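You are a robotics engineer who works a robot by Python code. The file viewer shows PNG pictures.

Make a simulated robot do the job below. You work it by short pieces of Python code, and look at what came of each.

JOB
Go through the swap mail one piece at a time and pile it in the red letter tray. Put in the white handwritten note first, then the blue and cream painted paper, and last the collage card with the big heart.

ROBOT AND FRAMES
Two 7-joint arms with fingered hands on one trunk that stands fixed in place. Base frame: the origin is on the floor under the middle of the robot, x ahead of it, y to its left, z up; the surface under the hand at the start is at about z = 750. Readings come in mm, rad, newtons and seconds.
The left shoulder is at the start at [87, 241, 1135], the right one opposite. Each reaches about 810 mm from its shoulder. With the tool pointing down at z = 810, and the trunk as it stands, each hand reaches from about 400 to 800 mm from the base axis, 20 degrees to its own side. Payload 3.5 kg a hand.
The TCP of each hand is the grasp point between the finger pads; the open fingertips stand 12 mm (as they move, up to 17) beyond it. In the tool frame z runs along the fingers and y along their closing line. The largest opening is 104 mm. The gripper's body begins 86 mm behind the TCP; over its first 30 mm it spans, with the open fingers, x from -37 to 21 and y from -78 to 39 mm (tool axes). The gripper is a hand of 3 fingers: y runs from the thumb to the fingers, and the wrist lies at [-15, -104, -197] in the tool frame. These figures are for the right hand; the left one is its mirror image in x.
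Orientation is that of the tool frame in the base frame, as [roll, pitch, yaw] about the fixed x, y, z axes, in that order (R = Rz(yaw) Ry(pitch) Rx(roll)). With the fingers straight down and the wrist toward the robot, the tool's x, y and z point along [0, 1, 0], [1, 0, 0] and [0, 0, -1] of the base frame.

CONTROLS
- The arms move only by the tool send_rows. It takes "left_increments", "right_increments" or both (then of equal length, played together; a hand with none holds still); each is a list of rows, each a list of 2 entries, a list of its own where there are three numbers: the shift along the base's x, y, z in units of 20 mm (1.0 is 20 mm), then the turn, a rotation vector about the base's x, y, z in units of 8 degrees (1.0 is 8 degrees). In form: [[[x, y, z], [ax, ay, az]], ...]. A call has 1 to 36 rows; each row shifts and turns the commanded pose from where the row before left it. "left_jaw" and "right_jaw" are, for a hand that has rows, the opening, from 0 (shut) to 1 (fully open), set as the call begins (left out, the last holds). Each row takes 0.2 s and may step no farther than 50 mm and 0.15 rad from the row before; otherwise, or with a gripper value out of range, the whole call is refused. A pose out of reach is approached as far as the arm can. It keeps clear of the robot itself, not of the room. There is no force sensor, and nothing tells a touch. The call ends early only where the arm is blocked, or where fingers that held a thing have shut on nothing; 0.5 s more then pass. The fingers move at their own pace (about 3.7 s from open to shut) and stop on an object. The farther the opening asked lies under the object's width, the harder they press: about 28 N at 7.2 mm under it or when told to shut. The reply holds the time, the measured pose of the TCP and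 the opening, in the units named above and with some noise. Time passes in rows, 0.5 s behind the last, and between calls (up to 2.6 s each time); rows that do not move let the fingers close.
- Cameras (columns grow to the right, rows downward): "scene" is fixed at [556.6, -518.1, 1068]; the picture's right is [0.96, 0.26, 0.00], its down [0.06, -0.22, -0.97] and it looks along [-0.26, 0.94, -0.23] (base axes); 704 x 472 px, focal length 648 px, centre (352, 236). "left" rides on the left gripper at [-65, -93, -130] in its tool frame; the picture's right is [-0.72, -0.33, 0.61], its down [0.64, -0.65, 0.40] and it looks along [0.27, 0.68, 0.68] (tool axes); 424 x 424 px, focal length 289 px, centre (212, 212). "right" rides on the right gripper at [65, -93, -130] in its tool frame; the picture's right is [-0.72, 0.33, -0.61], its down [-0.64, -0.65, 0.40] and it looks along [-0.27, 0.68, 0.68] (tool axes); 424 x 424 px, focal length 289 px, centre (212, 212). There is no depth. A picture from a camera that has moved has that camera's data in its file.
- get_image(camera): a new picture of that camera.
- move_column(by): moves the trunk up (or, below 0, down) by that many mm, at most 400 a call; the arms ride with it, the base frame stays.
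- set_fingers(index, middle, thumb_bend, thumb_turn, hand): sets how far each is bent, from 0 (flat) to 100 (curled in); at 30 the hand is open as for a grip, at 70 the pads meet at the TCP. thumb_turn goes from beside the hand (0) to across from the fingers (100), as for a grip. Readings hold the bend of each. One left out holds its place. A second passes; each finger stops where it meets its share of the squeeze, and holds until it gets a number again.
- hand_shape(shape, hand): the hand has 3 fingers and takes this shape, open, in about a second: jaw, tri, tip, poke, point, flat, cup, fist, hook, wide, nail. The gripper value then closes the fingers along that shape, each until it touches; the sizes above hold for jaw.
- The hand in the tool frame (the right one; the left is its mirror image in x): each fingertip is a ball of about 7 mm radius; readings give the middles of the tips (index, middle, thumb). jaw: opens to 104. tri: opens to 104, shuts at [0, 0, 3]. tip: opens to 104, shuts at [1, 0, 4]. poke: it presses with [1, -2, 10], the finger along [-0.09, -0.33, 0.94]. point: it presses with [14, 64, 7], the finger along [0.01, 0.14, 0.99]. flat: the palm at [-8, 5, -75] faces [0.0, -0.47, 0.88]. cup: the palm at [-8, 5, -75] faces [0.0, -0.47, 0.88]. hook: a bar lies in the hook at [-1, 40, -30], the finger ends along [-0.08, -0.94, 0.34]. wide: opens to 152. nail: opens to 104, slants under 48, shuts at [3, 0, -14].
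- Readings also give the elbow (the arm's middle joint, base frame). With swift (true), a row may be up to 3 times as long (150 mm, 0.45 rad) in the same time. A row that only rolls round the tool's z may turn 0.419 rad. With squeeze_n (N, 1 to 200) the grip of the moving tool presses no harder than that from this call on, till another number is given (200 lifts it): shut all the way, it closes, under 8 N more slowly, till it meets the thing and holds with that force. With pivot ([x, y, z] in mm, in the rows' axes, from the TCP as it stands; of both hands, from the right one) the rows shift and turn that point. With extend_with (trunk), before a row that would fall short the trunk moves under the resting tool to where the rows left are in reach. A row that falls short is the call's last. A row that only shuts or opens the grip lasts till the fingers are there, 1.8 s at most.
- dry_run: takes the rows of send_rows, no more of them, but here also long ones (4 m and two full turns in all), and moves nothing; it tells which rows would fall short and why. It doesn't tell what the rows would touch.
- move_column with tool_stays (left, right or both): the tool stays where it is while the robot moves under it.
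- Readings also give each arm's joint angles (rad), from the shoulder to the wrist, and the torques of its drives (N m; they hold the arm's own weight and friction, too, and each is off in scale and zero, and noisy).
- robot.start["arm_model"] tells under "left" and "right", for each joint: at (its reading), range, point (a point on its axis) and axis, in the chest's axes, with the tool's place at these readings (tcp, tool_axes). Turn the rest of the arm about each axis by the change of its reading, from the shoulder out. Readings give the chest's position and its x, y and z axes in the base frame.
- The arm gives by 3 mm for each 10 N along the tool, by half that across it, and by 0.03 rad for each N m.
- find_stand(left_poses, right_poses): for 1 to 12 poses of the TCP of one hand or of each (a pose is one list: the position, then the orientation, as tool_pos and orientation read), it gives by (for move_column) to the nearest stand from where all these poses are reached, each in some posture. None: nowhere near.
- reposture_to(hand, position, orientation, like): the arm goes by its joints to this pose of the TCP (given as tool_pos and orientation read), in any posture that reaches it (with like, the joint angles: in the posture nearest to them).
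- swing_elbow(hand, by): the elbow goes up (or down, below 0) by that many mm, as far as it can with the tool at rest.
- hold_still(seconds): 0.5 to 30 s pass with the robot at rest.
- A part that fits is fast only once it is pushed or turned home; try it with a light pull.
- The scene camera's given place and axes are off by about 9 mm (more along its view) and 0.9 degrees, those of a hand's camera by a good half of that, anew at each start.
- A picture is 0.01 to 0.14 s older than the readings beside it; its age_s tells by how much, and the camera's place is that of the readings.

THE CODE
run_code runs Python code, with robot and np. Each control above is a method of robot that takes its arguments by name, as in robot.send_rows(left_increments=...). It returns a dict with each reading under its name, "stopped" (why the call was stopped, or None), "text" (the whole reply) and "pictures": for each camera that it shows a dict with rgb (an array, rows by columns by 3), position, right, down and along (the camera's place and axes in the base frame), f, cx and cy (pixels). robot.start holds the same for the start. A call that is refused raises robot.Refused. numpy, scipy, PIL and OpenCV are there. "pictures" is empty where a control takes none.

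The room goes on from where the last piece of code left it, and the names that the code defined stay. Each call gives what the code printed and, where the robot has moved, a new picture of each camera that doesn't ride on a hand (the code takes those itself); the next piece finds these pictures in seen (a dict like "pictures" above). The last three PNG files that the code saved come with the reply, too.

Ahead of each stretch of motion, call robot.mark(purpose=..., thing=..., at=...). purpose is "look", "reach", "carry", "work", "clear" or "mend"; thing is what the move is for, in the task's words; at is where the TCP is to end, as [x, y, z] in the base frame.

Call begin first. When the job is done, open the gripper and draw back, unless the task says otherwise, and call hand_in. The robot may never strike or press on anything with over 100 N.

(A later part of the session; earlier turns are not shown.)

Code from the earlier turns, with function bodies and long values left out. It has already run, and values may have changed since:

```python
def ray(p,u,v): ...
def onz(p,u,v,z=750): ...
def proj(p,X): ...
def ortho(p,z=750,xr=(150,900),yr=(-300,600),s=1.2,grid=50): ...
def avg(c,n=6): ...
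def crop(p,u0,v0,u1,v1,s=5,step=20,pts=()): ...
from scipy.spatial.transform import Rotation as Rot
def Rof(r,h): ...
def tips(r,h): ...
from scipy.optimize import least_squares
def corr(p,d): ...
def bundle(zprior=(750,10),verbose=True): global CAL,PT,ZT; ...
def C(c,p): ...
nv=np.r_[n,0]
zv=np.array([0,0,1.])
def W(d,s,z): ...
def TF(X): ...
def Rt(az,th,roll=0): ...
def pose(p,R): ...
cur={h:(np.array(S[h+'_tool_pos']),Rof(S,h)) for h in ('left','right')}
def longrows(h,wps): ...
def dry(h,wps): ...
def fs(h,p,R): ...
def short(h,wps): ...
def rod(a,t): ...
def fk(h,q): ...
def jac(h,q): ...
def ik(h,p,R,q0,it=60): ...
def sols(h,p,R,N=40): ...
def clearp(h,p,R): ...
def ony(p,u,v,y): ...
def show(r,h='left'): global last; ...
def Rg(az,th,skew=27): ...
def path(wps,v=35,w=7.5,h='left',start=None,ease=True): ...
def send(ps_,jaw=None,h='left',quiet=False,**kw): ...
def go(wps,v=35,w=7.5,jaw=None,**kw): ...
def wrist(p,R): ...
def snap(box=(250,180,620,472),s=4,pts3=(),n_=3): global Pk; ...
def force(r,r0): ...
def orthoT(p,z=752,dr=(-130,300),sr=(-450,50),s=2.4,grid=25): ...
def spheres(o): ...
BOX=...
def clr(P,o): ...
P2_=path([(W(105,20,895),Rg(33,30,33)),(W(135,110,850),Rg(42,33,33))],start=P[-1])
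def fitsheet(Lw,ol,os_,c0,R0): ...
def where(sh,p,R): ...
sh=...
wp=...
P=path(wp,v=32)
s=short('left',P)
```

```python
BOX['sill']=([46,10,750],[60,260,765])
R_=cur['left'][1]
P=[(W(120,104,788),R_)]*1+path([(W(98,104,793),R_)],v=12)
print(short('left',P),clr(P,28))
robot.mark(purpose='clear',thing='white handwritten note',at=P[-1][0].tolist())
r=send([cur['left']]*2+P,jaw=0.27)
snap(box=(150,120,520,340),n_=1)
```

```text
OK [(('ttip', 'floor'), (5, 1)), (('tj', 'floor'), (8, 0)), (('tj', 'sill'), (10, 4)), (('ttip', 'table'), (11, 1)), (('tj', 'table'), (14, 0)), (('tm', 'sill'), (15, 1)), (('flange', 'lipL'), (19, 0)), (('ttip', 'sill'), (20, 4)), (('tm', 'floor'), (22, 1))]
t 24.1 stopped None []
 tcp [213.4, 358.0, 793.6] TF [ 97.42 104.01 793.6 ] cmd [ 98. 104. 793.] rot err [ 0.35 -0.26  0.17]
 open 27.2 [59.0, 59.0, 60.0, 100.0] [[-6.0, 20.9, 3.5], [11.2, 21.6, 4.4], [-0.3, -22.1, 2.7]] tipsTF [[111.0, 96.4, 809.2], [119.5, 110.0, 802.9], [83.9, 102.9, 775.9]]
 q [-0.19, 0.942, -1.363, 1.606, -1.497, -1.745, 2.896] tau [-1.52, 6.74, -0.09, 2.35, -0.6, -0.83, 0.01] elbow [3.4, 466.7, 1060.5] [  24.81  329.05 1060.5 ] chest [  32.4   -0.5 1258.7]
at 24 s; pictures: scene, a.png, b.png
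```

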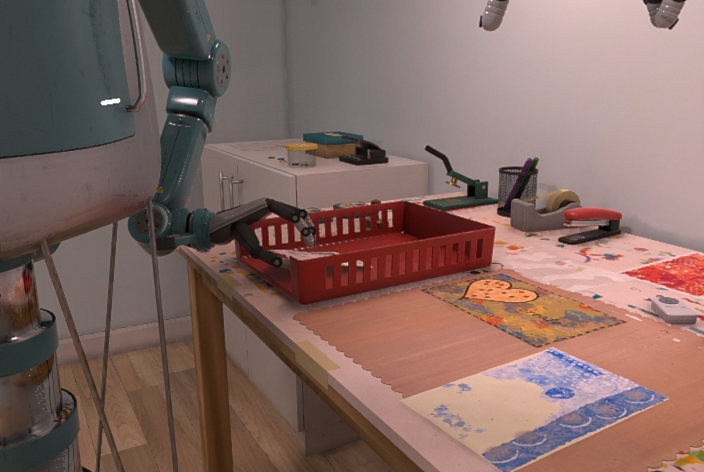

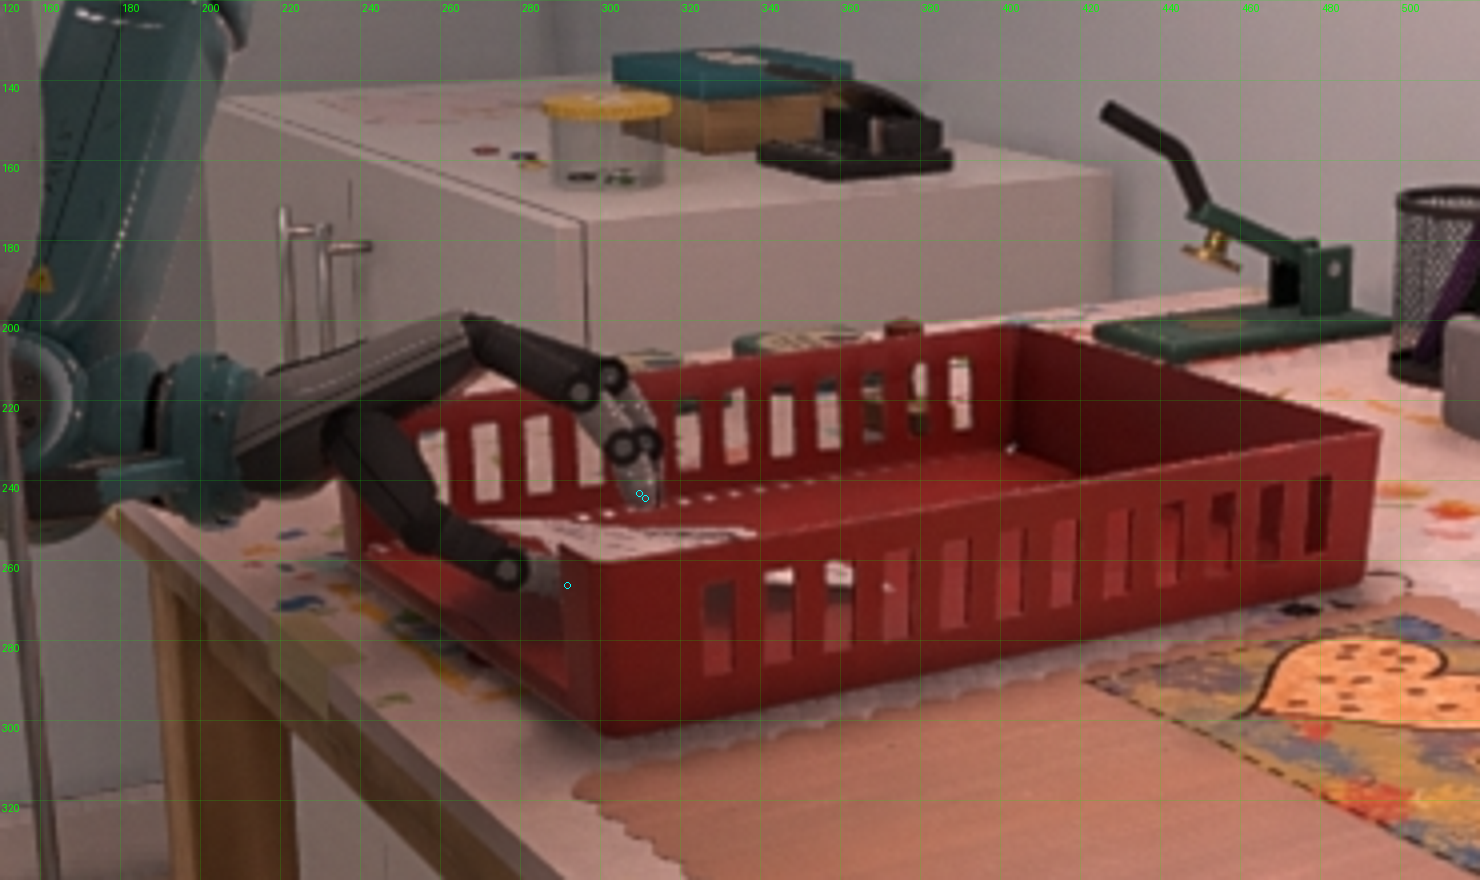

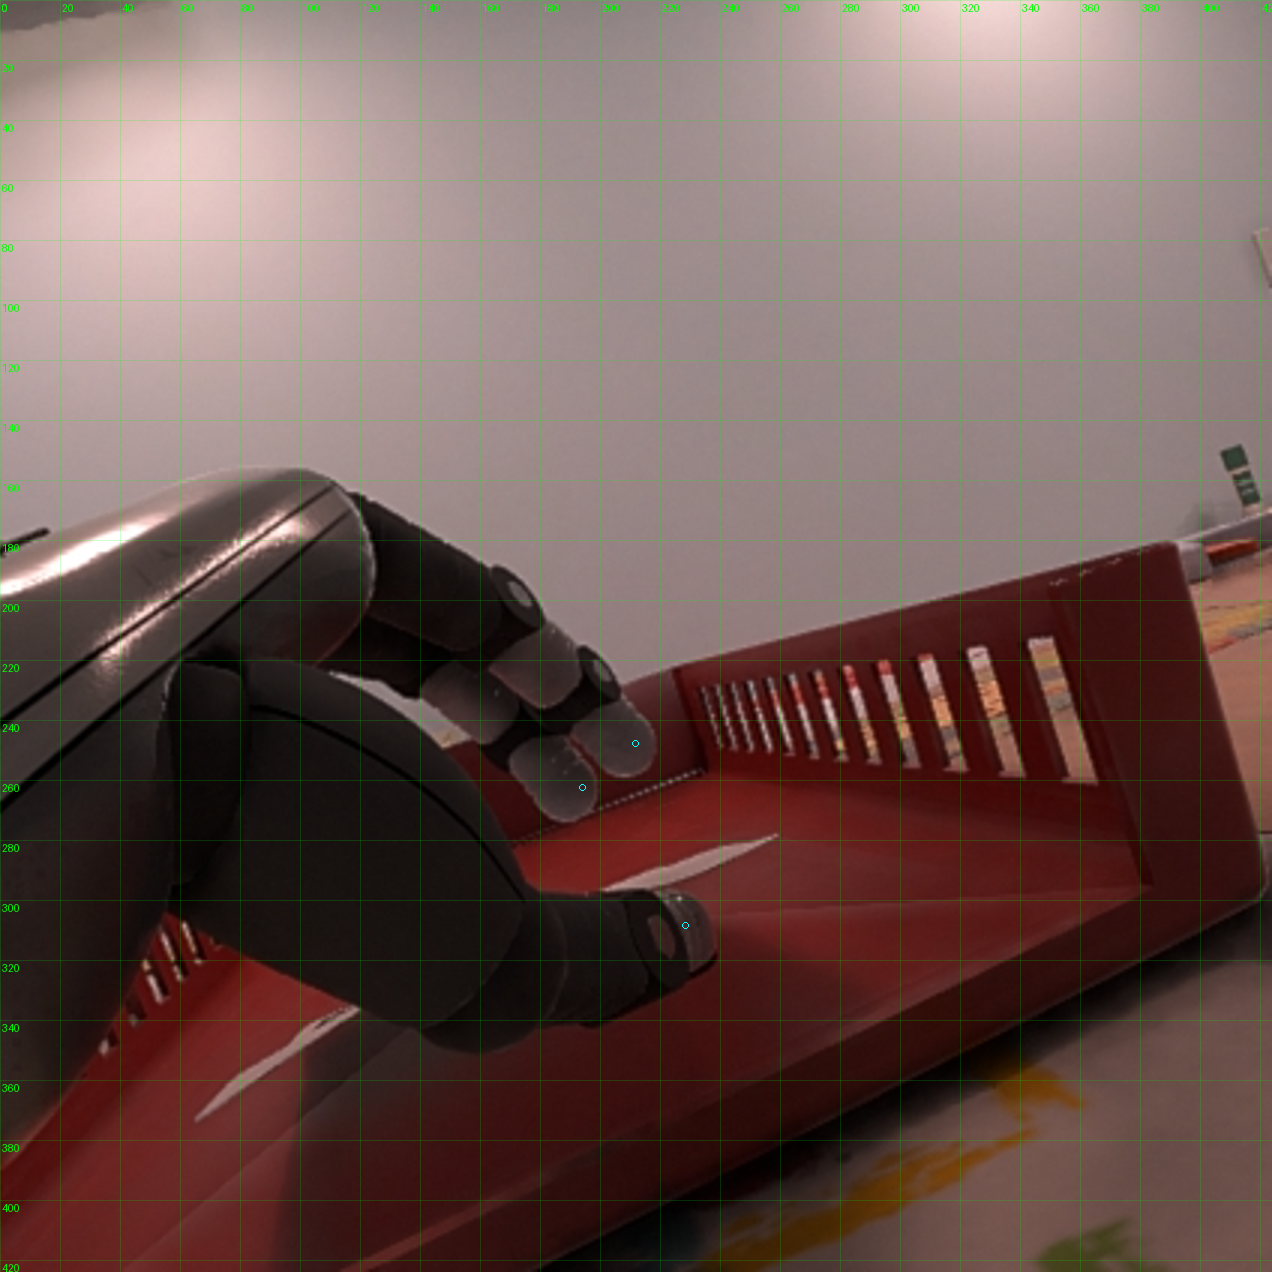

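```python
def about(tt,R,loc): return (tt-R@np.array(loc,float),R)
tl=[0,-22,3]; p,R=cur['left']; t0_=p+R@np.array(tl); t1_=W(104,104,772); R1_=Rt(22,86)
from scipy.spatial.transform import Slerp
sl=Slerp([0,1],Rot.from_matrix([R,R1_]))
wp=[about(t0_+(t1_-t0_)*a,sl(a).as_matrix(),tl) for a in (.25,.5,.75,1)]
P=path(wp,v=20,w=8); s=short('left',P); print(len(P),s,clr(P,30),TF(P[-1][0]))
if s=='OK':
    robot.mark(purpose='clear',thing='white handwritten note',at=P[-1][0].tolist())
    r=send(P)
    snap(box=(150,120,520,340),n_=1)
```

```text
8 OK [(('ttip', 'floor'), (6, 6)), (('idx', 'floor'), (8, 7)), (('mid', 'floor'), (8, 7)), (('tj', 'sill'), (11, 0)), (('ttip', 'table'), (12, 6)), (('tj', 'floor'), (13, 0)), (('idx', 'table'), (14, 7)), (('mid', 'table'), (14, 7)), (('tj', 'table'), (19, 0))] [124.05  95.59 776.53]
t 26.2 stopped None []
 tcp [237.0, 370.6, 777.2] TF [123.05  96.34 777.2 ] cmd [124.05  95.59 776.53] rot err [ 0.08 -0.2  -0.04]
 open 27.2 [59.0, 59.0, 60.0, 100.0] [[-6.0, 20.9, 3.5], [11.2, 21.6, 4.4], [-0.3, -22.1, 2.7]] tipsTF [[140.2, 82.6, 775.2], [147.5, 98.2, 774.4], [102.8, 104.5, 772.9]]
 q [0.026, 1.347, -1.241, 2.199, -0.476, -1.129, 2.117] tau [2.01, 9.23, 2.1, 3.36, -0.55, -0.21, 0.05] elbow [52.4, 527.7, 1164.7] [ 102.55  337.87 1164.7 ] chest [  32.3   -0.5 1258.7]
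at 26 s; pictures: scene, a.png, b.png
```

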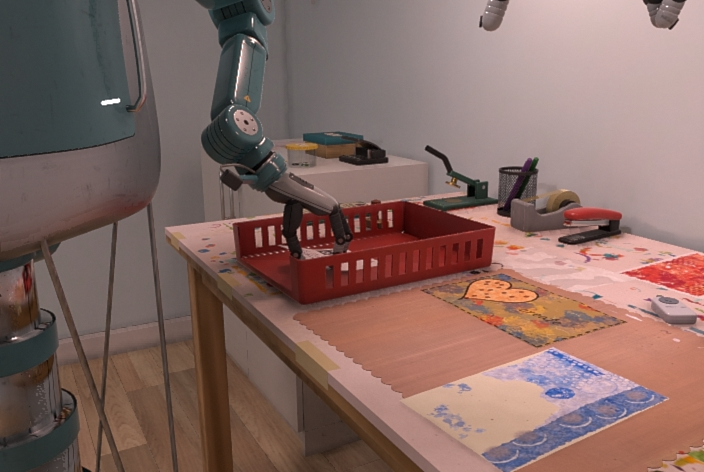

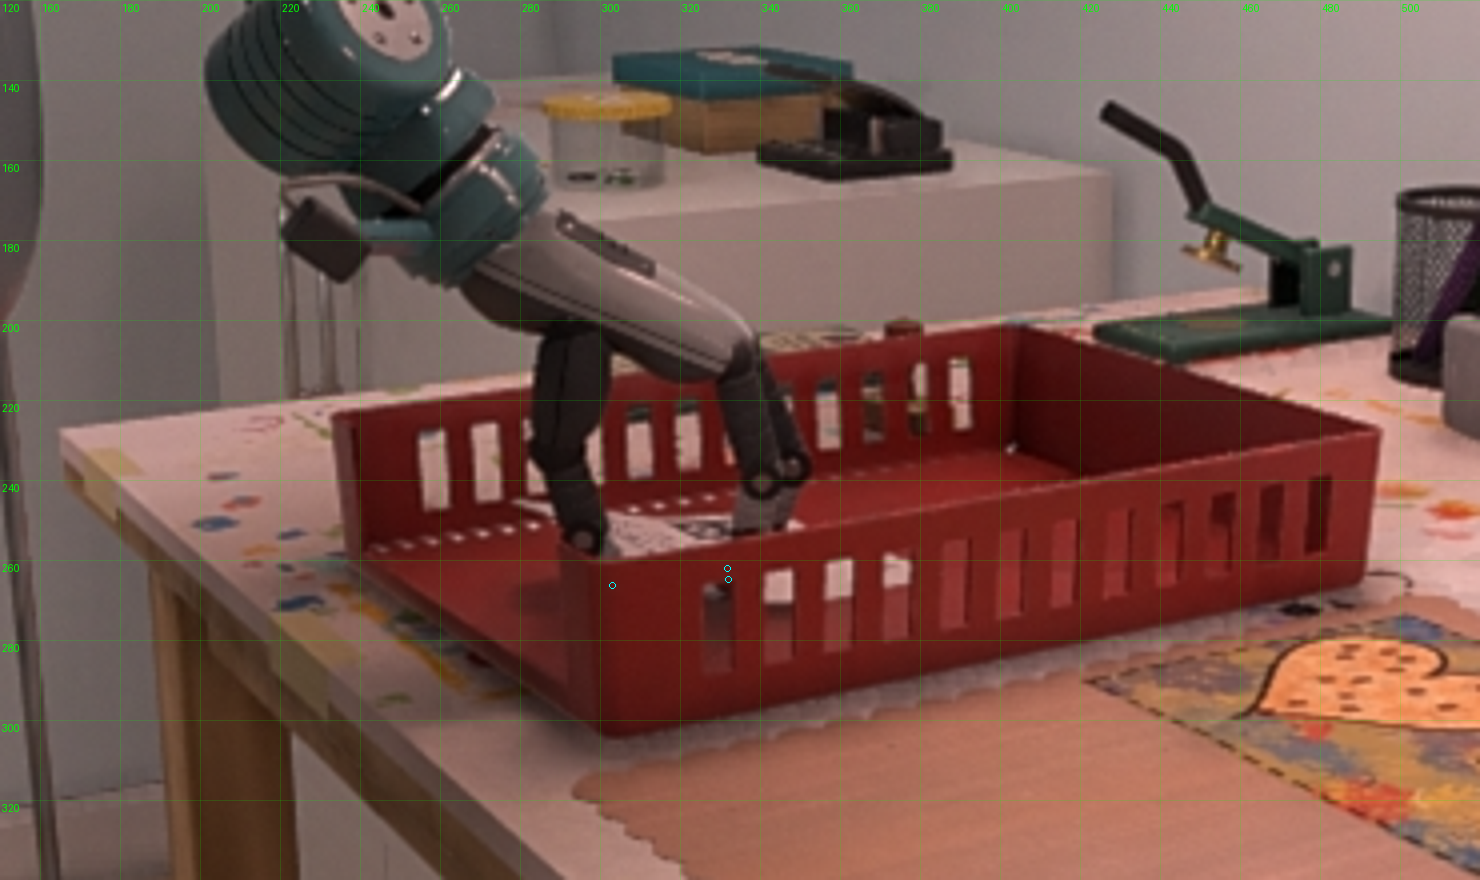

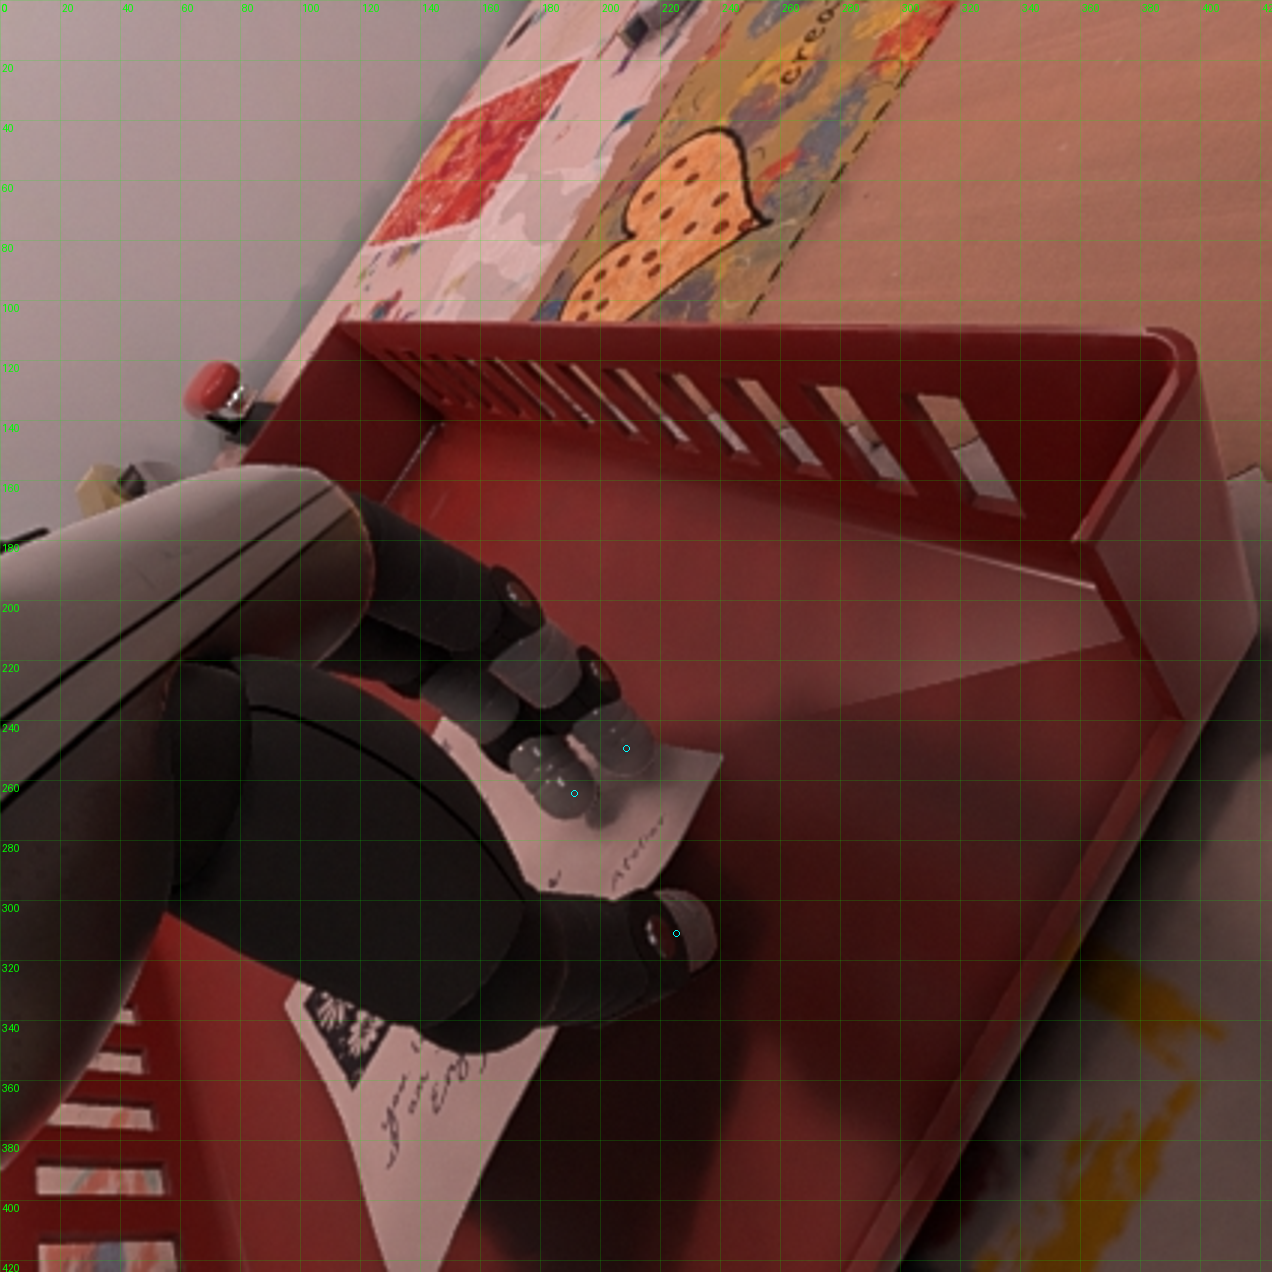

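```python
p,R=cur['left']
P=[(p-nv*1.5*k,R) for k in (1,2,3,4)]
P+=path([(W(116,96,815),Rt(22,87)),(W(118,70,850),Rt(23,88))],v=25,start=P[-1])
s=short('left',P); print(len(P),s,clr(P,70))
robot.mark(purpose='clear',thing='white handwritten note',at=P[-1][0].tolist())
r=send(P,jaw=0.85)
snap(box=(150,120,520,340),n_=1); orthoT(C('left',Pk['left']),z=756,dr=(0,420),sr=(-150,300)).save('c.png')
```

```text
9 OK [(('ttip', 'floor'), (5, 3)), (('idx', 'floor'), (9, 0)), (('mid', 'floor'), (9, 0)), (('ttip', 'table'), (11, 3)), (('ttip', 'sill'), (12, 3)), (('idx', 'table'), (15, 0)), (('mid', 'table'), (15, 0)), (('tj', 'sill'), (18, 3)), (('tj', 'floor'), (19, 3))]
t 28.6 stopped None []
 tcp [251.2, 348.5, 849.1] TF [117.57  70.65 849.1 ] cmd [118.  70. 850.] rot err [ 0.28 -0.23 -0.36]
 open 91.0 [35.0, 36.0, 35.0, 98.0] [[-5.8, 51.6, 3.8], [10.9, 51.0, 4.0], [-0.5, -53.8, 3.2]] tipsTF [[163.3, 45.8, 847.4], [169.0, 61.5, 847.2], [67.7, 90.4, 843.7]]
 q [0.091, 1.466, -1.159, 2.478, -0.25, -1.26, 1.977] tau [2.31, 9.03, 2.27, 3.48, -0.6, -0.11, 0.08] elbow [62.7, 536.7, 1200.7] [ 116.2   337.01 1200.7 ] chest [  32.4   -0.5 1258.7]
at 29 s; pictures: scene, a.png, b.png, c.png
```

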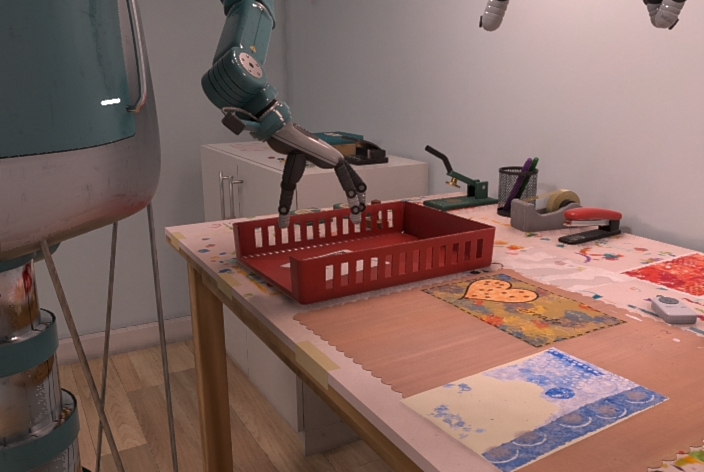

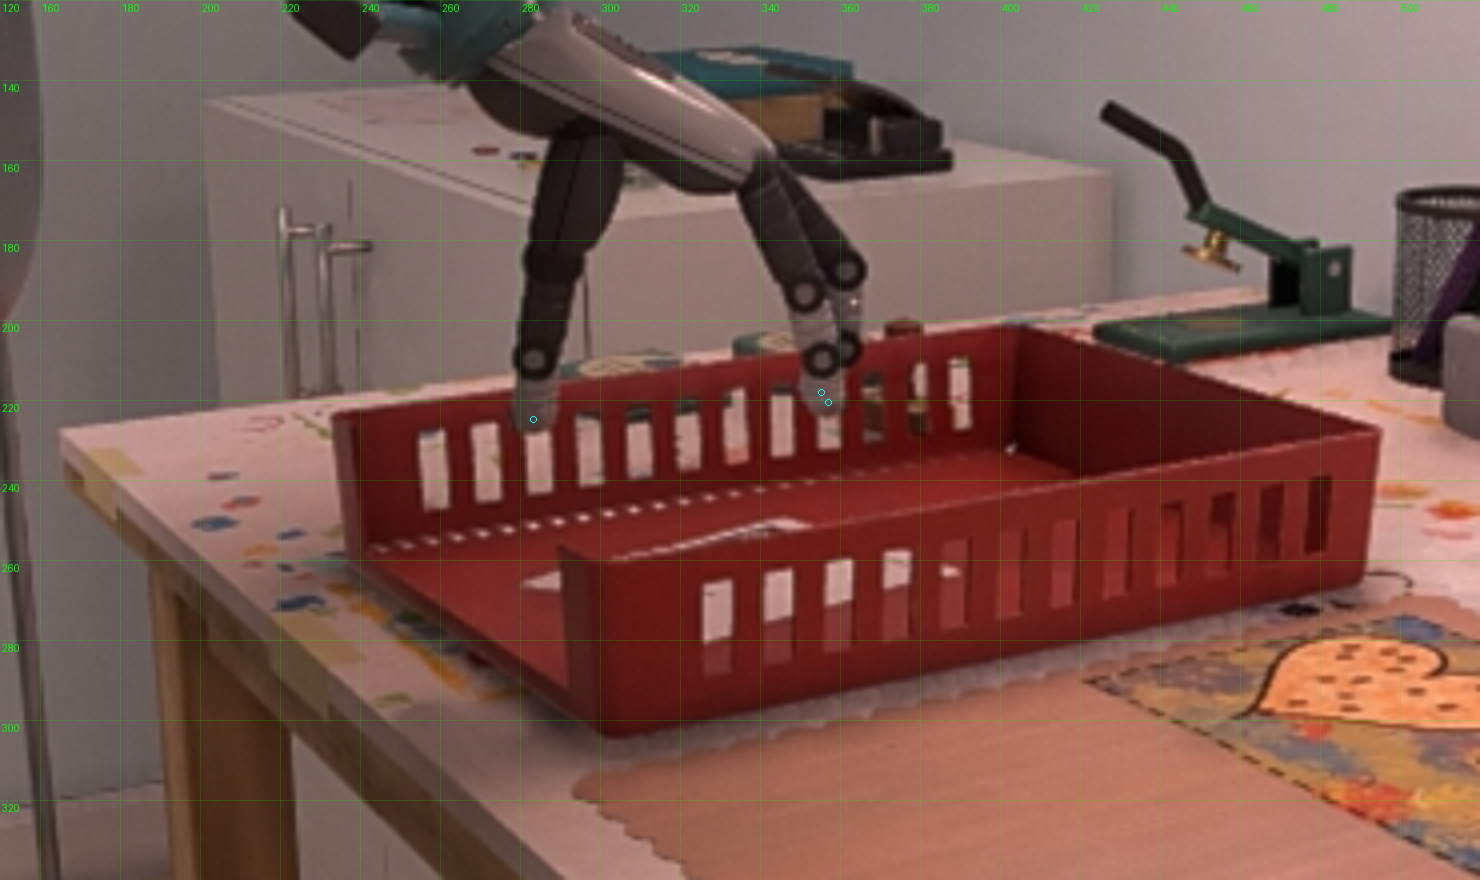

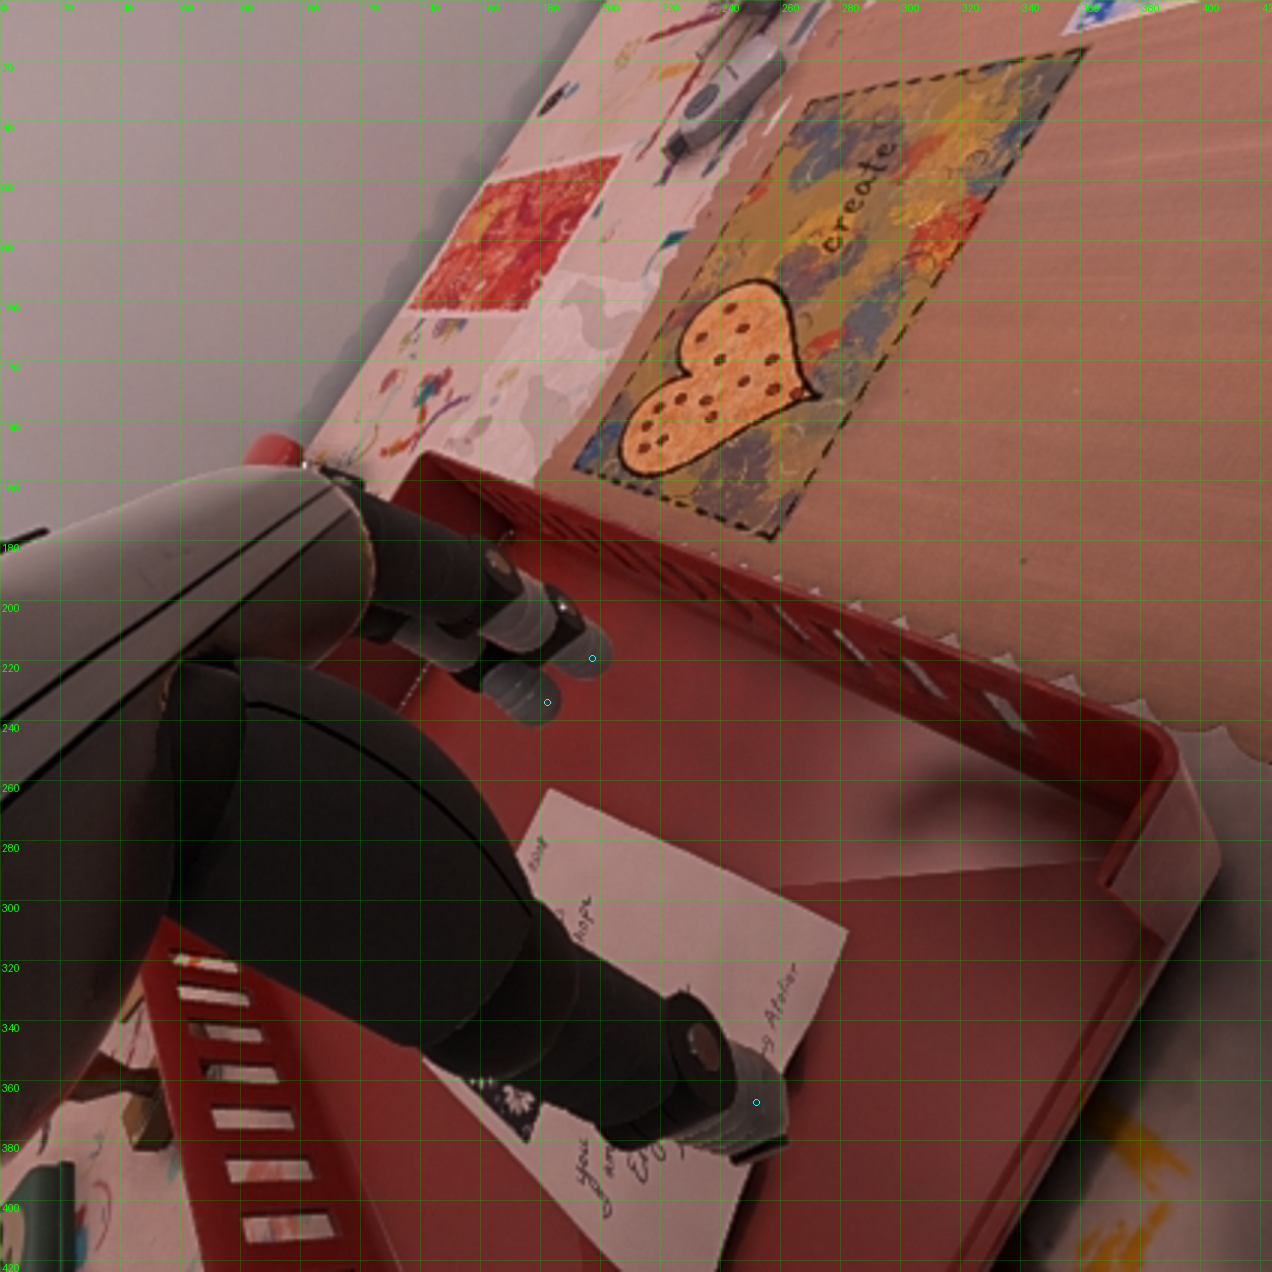

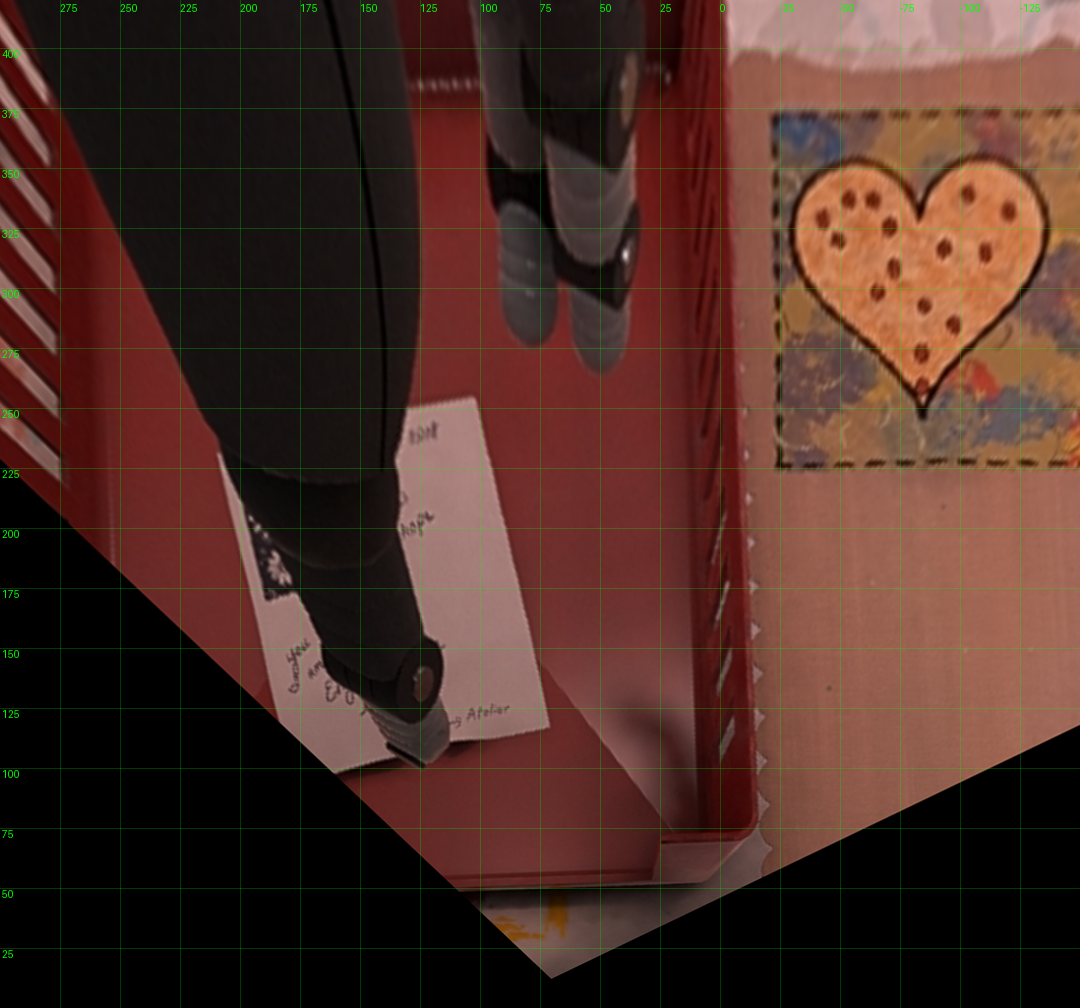

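```python
Rd=Rt(25,89.5); Rp=Rg(0,27,24)
P=path([(W(130,-60,852),Rt(24,89)),(W(155,-290,810),Rd),(W(160,-336,772),Rd)],v=42)
P+=[(W(160,-336,766),Rd),(W(160,-336,762.5),Rd),(W(160,-336,760),Rd)]
rest=[(W(53,-350,760),Rt(-24.5,89.5)),(W(50,-345,778),Rt(-24,88)),(W(-20,-250,788),Rt(-24,62,-6)),(W(-36,-248,770),Rg(0,30,24)),(W(-24,-274,760),Rp),(W(-16,-270,805),Rp),(W(45,-220,900),Rg(10,28,24))]
s=short('left',P+rest); print(len(P),s,clr(P,90))
if s=='OK':
    robot.mark(purpose='reach',thing='blue and cream painted paper',at=P[-1][0].tolist())
    r=send(P)
    snap(box=(334,200,704,472),n_=1)
```

```text
15 OK [(('idx', 'table'), (-4, 14)), (('mid', 'table'), (-4, 14)), (('ttip', 'table'), (-3, 14)), (('tj', 'table'), (11, 14)), (('ttip', 'trR'), (25, 2)), (('idx', 'trR'), (25, 0)), (('mid', 'trR'), (25, 1)), (('ttip', 'lipR'), (26, 1)), (('tj', 'trR'), (39, 2))]
t 32.1 stopped None []
 tcp [568.8, 89.1, 762.2] TF [ 160.5  -337.17  762.2 ] cmd [ 160. -336.  760.] rot err [-0.04 -0.2  -0.41]
 open 90.9 [35.0, 37.0, 34.0, 98.0] [[-6.6, 50.8, 5.9], [11.2, 49.5, 4.4], [-0.5, -53.8, 3.2]] tipsTF [[206.0, -360.9, 756.9], [210.9, -343.7, 758.4], [109.9, -319.1, 758.4]]
 q [0.834, 0.075, -1.141, 0.962, 0.044, -1.183, 1.449] tau [10.85, -1.29, 2.4, 3.21, -0.26, 0.04, -0.01] elbow [267.1, 238.5, 1039.3] [  51.42  -18.67 1039.3 ] chest [  32.2   -0.5 1259.1]
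at 32 s; pictures: scene, a.png, b.png
```

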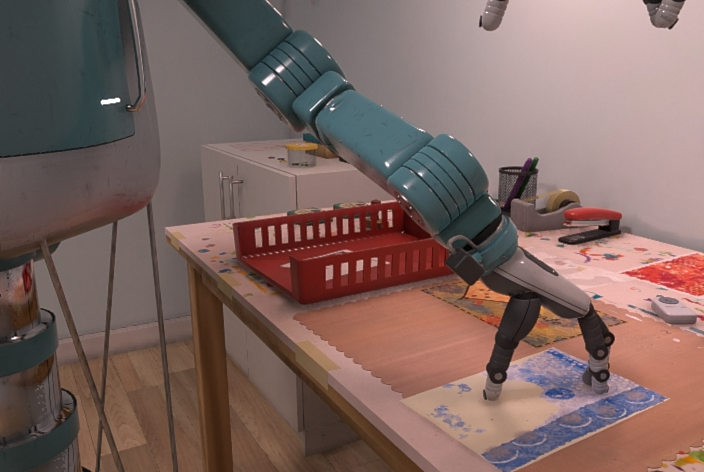

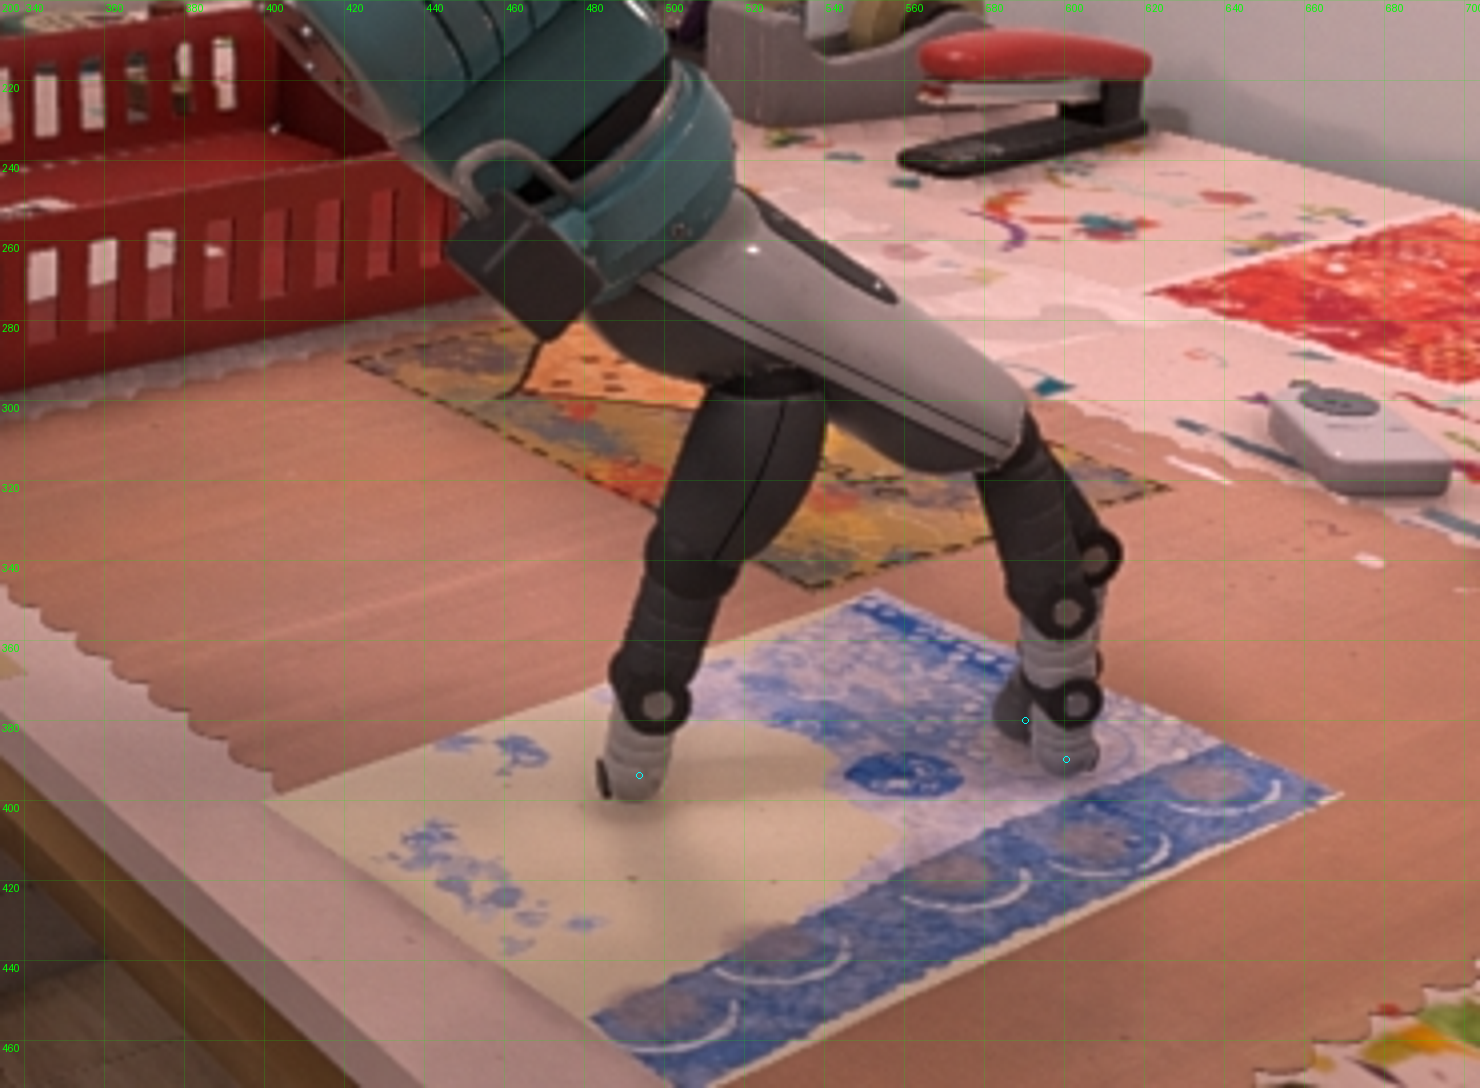

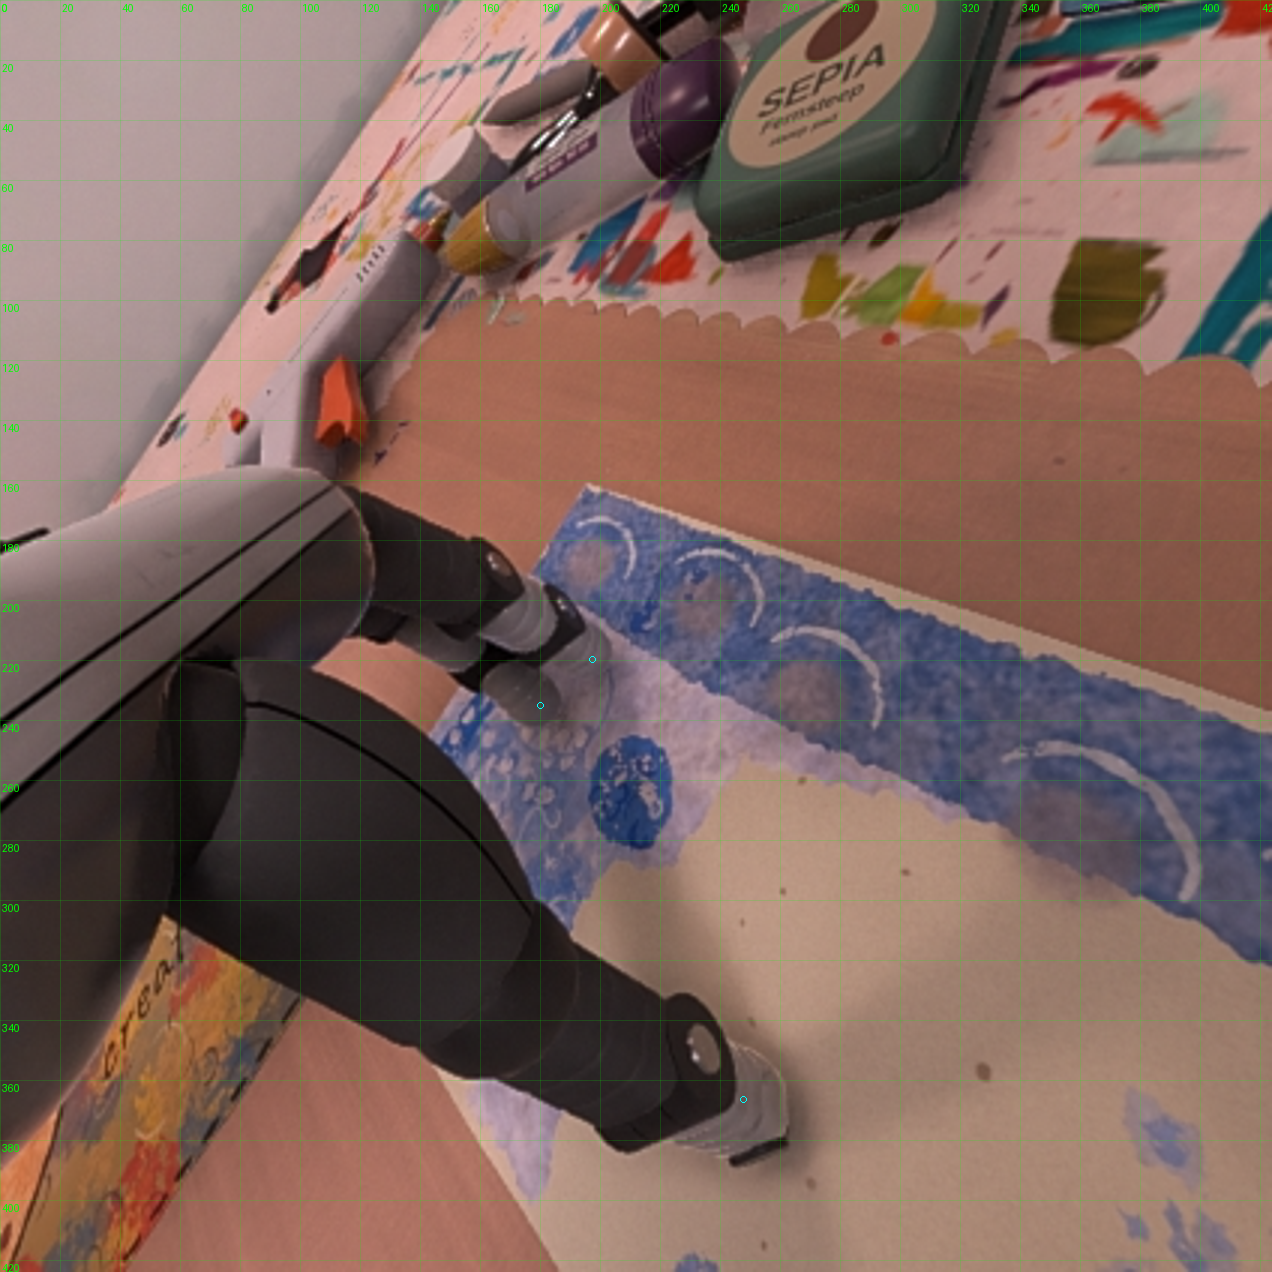

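```python
robot.mark(purpose='work',thing='blue and cream painted paper',at=W(52,-350,762).tolist())
r=go([(W(52,-350,759.8),Rt(-24.5,89.5))],v=15,w=6.5)
snap(box=(270,200,640,472),n_=1); orthoT(C('left',Pk['left']),sr=(-550,-50)).save('c.png')
```

```text
t 34.7 stopped None []
 tcp [501.1, 3.7, 762.6] TF [  52.3  -350.16  762.6 ] cmd [  52.  -350.   759.8] rot err [-0.   -0.56 -0.13]
 open 80.4 [38.0, 41.0, 39.0, 99.0] [[-5.5, 47.8, 3.7], [9.9, 44.8, 3.6], [0.0, -47.7, 3.2]] tipsTF [[64.0, -396.9, 759.7], [77.4, -388.6, 759.8], [35.5, -305.6, 758.6]]
 q [0.85, 0.237, -1.391, 1.283, 0.3, -0.838, 0.894] tau [9.53, -0.96, 3.49, 3.23, -0.18, 0.19, 0.08] elbow [262.0, 287.1, 1043.9] [  82.02   19.44 1043.9 ] chest [  30.6    0.3 1259.5]
at 35 s; pictures: scene, a.png, b.png, c.png
```

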